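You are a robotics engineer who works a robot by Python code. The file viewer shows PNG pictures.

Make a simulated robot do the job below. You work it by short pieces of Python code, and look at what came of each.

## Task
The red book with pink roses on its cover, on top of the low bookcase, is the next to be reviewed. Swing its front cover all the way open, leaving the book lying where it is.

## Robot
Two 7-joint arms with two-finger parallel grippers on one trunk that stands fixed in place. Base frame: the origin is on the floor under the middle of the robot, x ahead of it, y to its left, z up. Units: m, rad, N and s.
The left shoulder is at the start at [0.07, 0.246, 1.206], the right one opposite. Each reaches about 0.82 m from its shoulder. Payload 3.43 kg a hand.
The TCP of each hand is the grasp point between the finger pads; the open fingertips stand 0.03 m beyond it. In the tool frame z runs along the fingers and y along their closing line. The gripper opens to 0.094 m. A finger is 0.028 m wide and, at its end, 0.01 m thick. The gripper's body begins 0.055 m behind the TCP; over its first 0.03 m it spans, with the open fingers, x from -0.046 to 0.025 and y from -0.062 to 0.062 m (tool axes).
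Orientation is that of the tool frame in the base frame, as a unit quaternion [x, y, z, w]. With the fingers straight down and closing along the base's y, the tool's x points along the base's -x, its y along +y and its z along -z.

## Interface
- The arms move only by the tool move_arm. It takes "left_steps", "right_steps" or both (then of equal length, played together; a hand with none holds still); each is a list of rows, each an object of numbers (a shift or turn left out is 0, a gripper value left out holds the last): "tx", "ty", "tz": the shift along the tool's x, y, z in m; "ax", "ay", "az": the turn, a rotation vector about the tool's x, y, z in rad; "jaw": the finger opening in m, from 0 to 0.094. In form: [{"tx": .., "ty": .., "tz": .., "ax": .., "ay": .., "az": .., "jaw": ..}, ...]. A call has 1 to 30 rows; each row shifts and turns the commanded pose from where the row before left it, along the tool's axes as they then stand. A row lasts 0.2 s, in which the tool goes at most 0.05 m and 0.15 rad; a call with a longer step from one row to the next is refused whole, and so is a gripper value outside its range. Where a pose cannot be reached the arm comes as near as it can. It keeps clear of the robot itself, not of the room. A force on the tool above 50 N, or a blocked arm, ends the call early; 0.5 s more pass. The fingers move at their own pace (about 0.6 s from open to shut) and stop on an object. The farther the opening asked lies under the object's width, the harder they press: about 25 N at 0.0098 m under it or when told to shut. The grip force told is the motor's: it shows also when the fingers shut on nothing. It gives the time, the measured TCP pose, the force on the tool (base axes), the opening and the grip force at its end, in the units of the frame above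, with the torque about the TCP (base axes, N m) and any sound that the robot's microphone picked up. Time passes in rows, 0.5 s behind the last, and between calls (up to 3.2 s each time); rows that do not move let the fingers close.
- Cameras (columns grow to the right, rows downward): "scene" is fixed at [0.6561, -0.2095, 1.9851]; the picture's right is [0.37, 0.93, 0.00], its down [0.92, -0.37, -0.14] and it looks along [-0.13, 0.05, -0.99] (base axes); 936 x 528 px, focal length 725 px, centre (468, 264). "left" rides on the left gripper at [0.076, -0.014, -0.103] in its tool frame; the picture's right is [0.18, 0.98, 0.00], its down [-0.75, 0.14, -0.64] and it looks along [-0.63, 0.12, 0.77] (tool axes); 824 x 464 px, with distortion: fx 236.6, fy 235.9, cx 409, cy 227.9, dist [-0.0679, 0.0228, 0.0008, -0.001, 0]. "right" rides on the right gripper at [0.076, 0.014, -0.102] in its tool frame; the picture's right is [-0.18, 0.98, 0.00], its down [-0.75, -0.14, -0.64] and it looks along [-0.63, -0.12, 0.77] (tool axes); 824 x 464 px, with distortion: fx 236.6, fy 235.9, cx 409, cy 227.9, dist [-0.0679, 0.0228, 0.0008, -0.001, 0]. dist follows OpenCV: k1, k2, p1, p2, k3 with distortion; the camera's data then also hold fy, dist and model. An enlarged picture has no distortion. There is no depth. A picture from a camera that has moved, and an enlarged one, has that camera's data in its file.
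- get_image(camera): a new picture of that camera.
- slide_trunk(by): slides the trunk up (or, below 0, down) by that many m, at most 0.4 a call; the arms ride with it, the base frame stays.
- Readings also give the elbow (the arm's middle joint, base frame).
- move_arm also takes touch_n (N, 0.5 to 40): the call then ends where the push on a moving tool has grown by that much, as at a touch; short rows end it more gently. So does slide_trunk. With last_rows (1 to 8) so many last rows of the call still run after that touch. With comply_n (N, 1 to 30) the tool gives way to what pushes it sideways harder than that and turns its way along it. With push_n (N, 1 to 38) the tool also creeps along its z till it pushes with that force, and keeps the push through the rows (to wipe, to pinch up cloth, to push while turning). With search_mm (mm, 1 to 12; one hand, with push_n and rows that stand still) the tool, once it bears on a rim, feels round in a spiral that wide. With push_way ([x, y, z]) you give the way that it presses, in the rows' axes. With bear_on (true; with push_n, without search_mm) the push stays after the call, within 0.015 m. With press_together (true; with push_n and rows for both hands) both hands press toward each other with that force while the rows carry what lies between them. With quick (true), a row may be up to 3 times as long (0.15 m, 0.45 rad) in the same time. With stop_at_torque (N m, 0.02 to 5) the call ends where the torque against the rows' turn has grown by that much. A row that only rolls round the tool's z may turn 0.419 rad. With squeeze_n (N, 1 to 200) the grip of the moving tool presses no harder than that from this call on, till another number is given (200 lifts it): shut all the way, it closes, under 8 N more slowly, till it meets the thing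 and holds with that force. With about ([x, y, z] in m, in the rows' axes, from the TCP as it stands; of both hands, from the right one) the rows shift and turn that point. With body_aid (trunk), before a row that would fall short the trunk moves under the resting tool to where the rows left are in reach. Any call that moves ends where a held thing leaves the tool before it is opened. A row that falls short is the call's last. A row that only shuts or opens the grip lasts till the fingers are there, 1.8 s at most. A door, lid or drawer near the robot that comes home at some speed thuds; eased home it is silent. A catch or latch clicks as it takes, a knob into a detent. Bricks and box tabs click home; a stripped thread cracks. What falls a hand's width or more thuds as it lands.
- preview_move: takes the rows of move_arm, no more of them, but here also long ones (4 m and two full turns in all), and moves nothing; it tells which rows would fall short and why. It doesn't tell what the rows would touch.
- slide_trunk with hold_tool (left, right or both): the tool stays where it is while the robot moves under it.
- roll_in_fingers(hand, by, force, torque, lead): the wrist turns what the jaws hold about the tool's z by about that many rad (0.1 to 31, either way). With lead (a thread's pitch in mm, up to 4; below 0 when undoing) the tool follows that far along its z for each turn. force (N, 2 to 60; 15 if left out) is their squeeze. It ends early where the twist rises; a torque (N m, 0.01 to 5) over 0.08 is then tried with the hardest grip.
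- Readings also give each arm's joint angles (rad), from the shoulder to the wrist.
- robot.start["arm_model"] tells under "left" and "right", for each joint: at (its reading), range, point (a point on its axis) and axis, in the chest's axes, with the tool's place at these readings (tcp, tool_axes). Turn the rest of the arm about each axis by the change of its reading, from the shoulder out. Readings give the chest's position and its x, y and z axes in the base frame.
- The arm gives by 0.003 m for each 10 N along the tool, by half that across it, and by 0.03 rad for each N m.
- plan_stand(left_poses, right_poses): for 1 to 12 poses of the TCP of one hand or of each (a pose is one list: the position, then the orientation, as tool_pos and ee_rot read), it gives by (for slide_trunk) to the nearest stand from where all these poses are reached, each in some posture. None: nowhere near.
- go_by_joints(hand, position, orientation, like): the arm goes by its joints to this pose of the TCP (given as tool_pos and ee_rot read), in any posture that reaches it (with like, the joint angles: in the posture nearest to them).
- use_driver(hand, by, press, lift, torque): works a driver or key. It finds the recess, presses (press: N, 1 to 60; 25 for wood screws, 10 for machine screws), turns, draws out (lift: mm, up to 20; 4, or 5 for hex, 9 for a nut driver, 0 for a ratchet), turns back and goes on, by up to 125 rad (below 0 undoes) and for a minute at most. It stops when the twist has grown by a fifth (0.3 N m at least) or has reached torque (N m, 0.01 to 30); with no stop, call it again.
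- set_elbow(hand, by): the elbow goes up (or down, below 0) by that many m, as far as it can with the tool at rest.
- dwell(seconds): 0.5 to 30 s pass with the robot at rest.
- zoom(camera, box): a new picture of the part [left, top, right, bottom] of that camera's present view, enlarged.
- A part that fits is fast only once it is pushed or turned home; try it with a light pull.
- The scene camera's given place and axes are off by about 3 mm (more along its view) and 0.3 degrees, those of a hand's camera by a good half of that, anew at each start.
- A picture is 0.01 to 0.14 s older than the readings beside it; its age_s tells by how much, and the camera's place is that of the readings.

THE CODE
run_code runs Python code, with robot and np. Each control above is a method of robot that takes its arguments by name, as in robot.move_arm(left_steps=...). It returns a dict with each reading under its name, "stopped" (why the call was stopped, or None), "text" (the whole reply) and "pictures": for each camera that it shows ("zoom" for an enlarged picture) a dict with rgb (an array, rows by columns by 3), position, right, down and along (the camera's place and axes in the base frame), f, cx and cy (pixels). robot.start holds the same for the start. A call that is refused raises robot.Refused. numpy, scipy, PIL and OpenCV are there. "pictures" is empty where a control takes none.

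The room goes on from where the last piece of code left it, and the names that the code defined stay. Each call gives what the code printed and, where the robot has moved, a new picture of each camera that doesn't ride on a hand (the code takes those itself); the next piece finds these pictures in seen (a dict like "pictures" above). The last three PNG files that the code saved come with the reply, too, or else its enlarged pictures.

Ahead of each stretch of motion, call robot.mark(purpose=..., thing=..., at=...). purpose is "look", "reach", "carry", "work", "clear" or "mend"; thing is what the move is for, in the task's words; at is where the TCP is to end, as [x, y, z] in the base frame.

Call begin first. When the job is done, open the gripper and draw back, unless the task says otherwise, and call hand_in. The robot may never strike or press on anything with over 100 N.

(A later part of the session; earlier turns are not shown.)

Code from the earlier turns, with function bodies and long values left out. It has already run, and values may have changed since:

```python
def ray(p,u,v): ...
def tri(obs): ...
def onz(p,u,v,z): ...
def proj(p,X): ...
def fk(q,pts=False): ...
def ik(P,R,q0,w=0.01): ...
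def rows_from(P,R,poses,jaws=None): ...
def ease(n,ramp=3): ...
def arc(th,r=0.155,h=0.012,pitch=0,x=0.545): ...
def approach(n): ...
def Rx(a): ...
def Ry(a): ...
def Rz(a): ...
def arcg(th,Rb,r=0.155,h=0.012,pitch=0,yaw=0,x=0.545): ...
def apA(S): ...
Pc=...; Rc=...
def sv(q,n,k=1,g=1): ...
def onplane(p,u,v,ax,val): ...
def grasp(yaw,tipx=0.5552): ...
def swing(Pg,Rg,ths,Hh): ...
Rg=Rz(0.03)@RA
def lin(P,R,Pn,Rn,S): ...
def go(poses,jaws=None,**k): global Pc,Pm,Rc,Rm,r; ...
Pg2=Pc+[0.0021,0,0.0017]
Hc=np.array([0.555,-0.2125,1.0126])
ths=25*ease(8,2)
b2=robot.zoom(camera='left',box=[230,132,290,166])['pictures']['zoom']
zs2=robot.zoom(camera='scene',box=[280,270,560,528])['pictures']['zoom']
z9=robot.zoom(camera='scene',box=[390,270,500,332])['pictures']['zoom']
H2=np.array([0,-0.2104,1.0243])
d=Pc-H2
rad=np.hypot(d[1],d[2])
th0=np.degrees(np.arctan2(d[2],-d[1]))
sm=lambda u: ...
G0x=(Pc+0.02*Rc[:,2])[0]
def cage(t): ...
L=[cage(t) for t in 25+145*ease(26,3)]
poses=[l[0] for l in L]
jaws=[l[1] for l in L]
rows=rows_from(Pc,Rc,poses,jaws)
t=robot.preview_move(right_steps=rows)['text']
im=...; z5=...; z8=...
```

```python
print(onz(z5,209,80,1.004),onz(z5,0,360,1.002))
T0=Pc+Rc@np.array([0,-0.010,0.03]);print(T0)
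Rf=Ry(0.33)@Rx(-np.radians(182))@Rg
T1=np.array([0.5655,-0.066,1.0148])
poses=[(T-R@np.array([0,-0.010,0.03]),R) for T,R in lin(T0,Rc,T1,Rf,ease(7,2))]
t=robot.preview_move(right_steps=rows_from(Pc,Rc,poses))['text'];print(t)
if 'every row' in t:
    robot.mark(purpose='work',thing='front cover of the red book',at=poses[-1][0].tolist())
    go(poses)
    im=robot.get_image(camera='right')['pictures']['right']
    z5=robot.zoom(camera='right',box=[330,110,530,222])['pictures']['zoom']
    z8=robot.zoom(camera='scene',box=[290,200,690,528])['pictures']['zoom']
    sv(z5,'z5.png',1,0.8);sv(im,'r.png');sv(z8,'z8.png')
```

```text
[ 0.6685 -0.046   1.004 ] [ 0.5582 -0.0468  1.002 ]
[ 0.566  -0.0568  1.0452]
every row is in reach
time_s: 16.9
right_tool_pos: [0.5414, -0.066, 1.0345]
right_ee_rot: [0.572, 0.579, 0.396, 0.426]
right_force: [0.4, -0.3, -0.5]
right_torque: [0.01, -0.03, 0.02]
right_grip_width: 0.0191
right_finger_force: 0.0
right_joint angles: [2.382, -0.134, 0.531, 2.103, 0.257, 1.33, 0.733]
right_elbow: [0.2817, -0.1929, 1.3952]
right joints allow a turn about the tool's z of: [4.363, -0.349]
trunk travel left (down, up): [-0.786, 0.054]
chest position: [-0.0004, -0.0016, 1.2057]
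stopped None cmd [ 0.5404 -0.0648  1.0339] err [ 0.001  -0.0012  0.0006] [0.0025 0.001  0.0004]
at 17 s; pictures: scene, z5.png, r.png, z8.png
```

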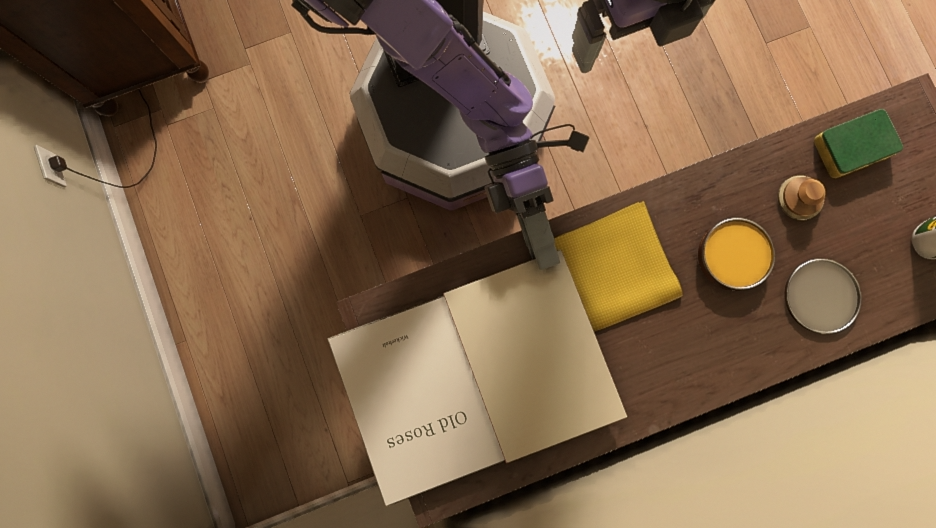

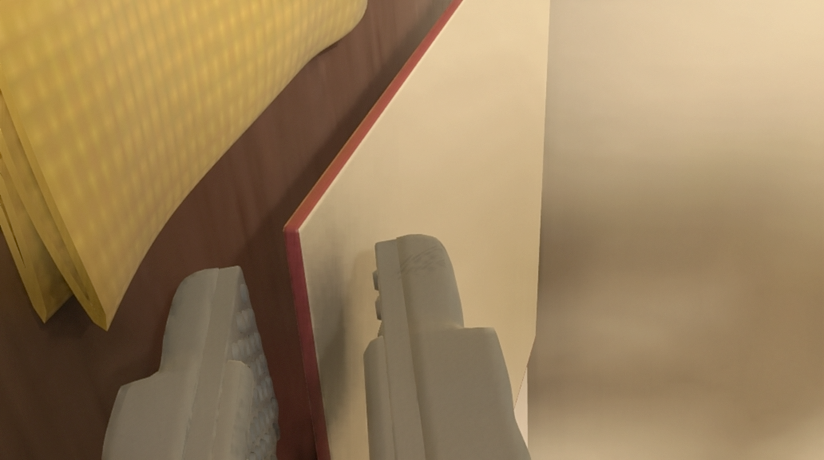

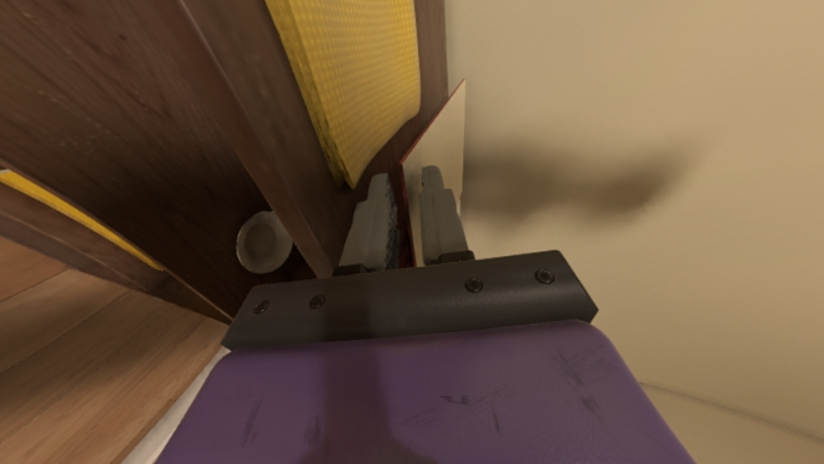

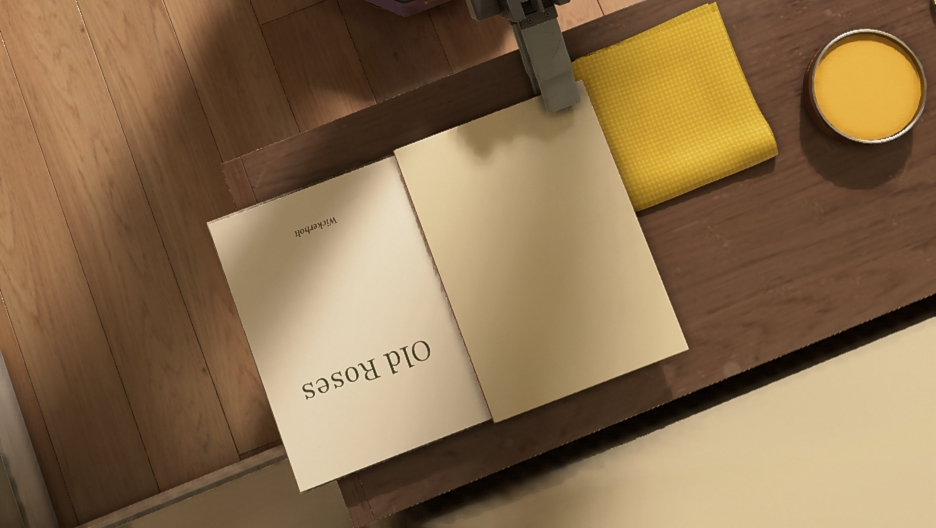

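```python
print('corner outer face',onplane(z5,283,230,1,-0.0435),onplane(z5,283,230,0,0.5565))
print('along edge',onplane(z5,455,0,1,-0.0445))
print(onz(z8,583,80,1.026),onz(z8,689,349,1.026),onz(z8,394,151,1.026),onz(z8,495,421,1.026))
S=ease(10,3)
def out(s):
    return (Pc+np.array([-0.095*s,-0.04*sm((s-0.2)/0.8),0.012*s+0.06*sm((s-0.22)/0.78)]),Rc)
poses=[out(s) for s in S];jaws=[0.02+0.06*sm((s-0.5)/0.5) for s in S]
for (P,R),j in zip(poses,jaws): print(P+R@np.array([0,-j/2,0.03]),round(j,3))
print(robot.preview_move(right_steps=rows_from(Pc,Rc,poses,jaws))['text'])
```

```text
corner outer face [ 0.5622 -0.0435  1.0252] [ 0.5565 -0.0405  1.0279]
along edge [ 0.6682 -0.0445  1.0261]
[ 0.5559 -0.035   1.026 ] [ 0.7899 -0.0404  1.026 ] [ 0.553  -0.2028  1.026 ] [ 0.7844 -0.2069  1.026 ]
[ 0.5621 -0.066   1.0152] 0.02
[ 0.5553 -0.066   1.0161] 0.02
[ 0.5451 -0.066   1.0174] 0.02
[ 0.5316 -0.07    1.024 ] 0.02
[ 0.518  -0.0787  1.0384] 0.02
[ 0.5025 -0.0894  1.0507] 0.032
[ 0.485  -0.0996  1.0559] 0.056
[ 0.4721 -0.105   1.0574] 0.073
[ 0.4643 -0.1068  1.0581] 0.079
[ 0.4608 -0.107   1.0584] 0.08
right hand would fall short: row 9, 10 (row 9: joint 4 at its end (1 is at the shoulder); short by 0.004 m and 0.0 rad; the last pose is in reach with the trunk moved by 0.05 m; with body_aid the robot looks for a place from which the rows are in reach)
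at 17 s; pictures: scene
```

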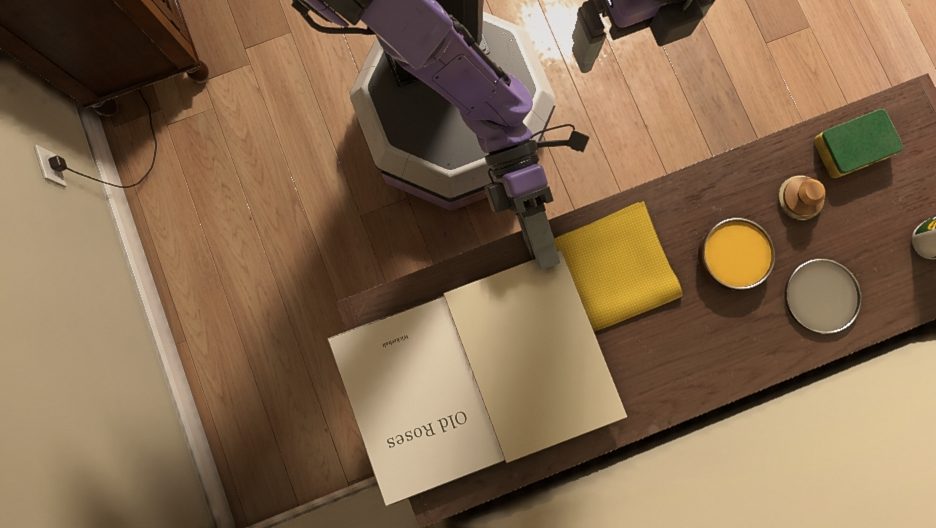

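```python
def out(s):
    return (Pc+np.array([-0.09*s,0,0.012*s+0.055*sm((s-0.22)/0.78)]),Rc)
poses=[out(s) for s in S];jaws=[0.02+0.074*sm((s-0.5)/0.5) for s in S]
jaws=[min(j,0.094) for j in jaws]
t=robot.preview_move(right_steps=rows_from(Pc,Rc,poses,jaws))['text'];print(t)
if 'every row' in t:
    robot.mark(purpose='clear',thing='front cover of the red book',at=poses[-1][0].tolist())
    go(poses,jaws)
    im=robot.get_image(camera='right')['pictures']['right']
    z8=robot.zoom(camera='scene',box=[290,200,690,528])['pictures']['zoom']
    z9=robot.zoom(camera='left',box=[150,110,400,250])['pictures']['zoom']
    sv(im,'r.png');sv(z8,'z8.png');sv(z9,'z9.png')
```

```text
every row is in reach
time_s: 19.3
right_tool_pos: [0.4503, -0.0678, 1.101]
right_ee_rot: [0.571, 0.58, 0.397, 0.424]
right_force: [-0.1, 0.3, -0.4]
right_torque: [0.0, 0.0, -0.03]
right_grip_width: 0.093
right_finger_force: 0.1
right_joint angles: [2.677, -0.017, 0.744, 2.433, 0.429, 1.421, 0.644]
right_elbow: [0.2211, -0.2195, 1.454]
right joints allow a turn about the tool's z of: [4.712, -1.047]
trunk travel left (down, up): [-0.786, 0.054]
chest position: [-0.0005, -0.0016, 1.2057]
stopped None cmd [ 0.4504 -0.0648  1.1009] err [-0.0001 -0.003   0.0001] [0.0043 0.0022 0.0052]
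at 19 s; pictures: scene, r.png, z8.png, z9.png
```

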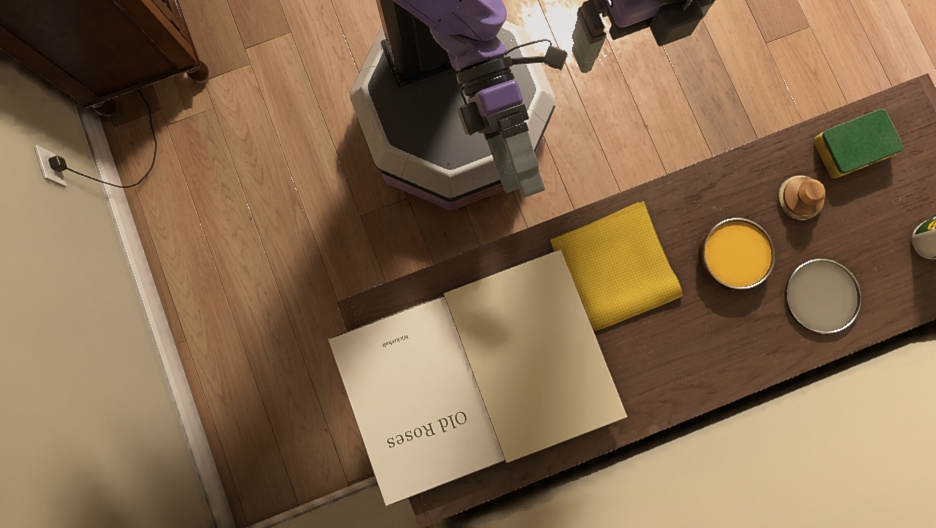

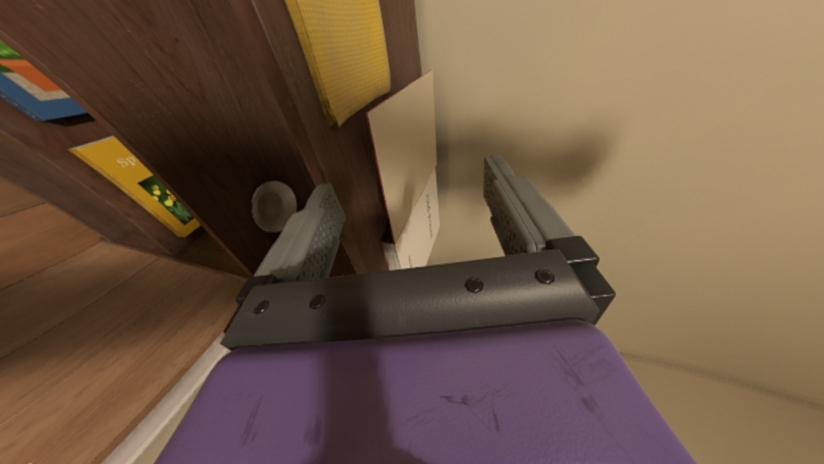

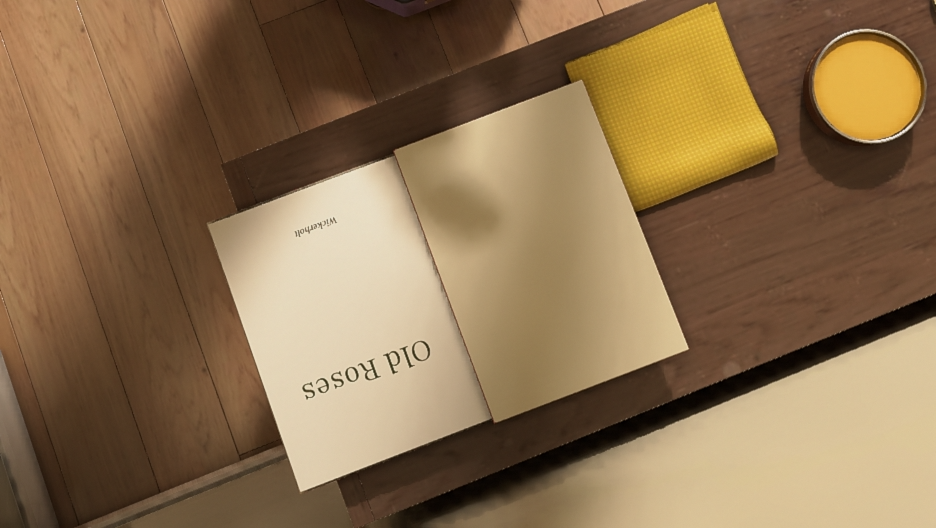

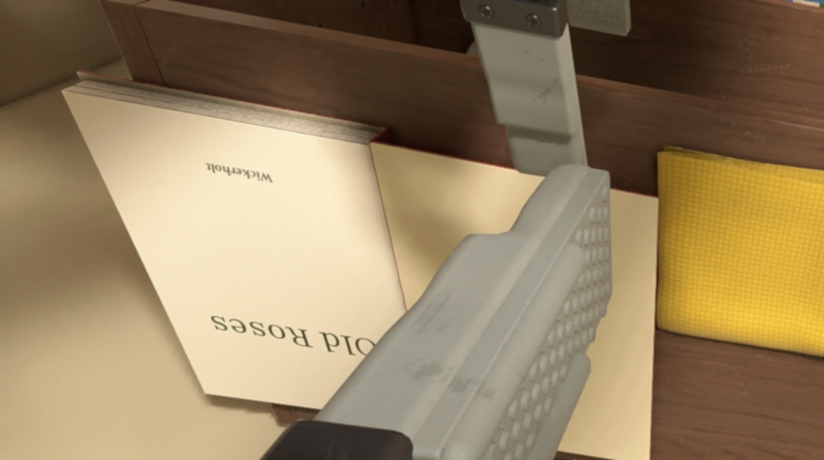

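Request:
hand_in()

```text
Handed in.
```

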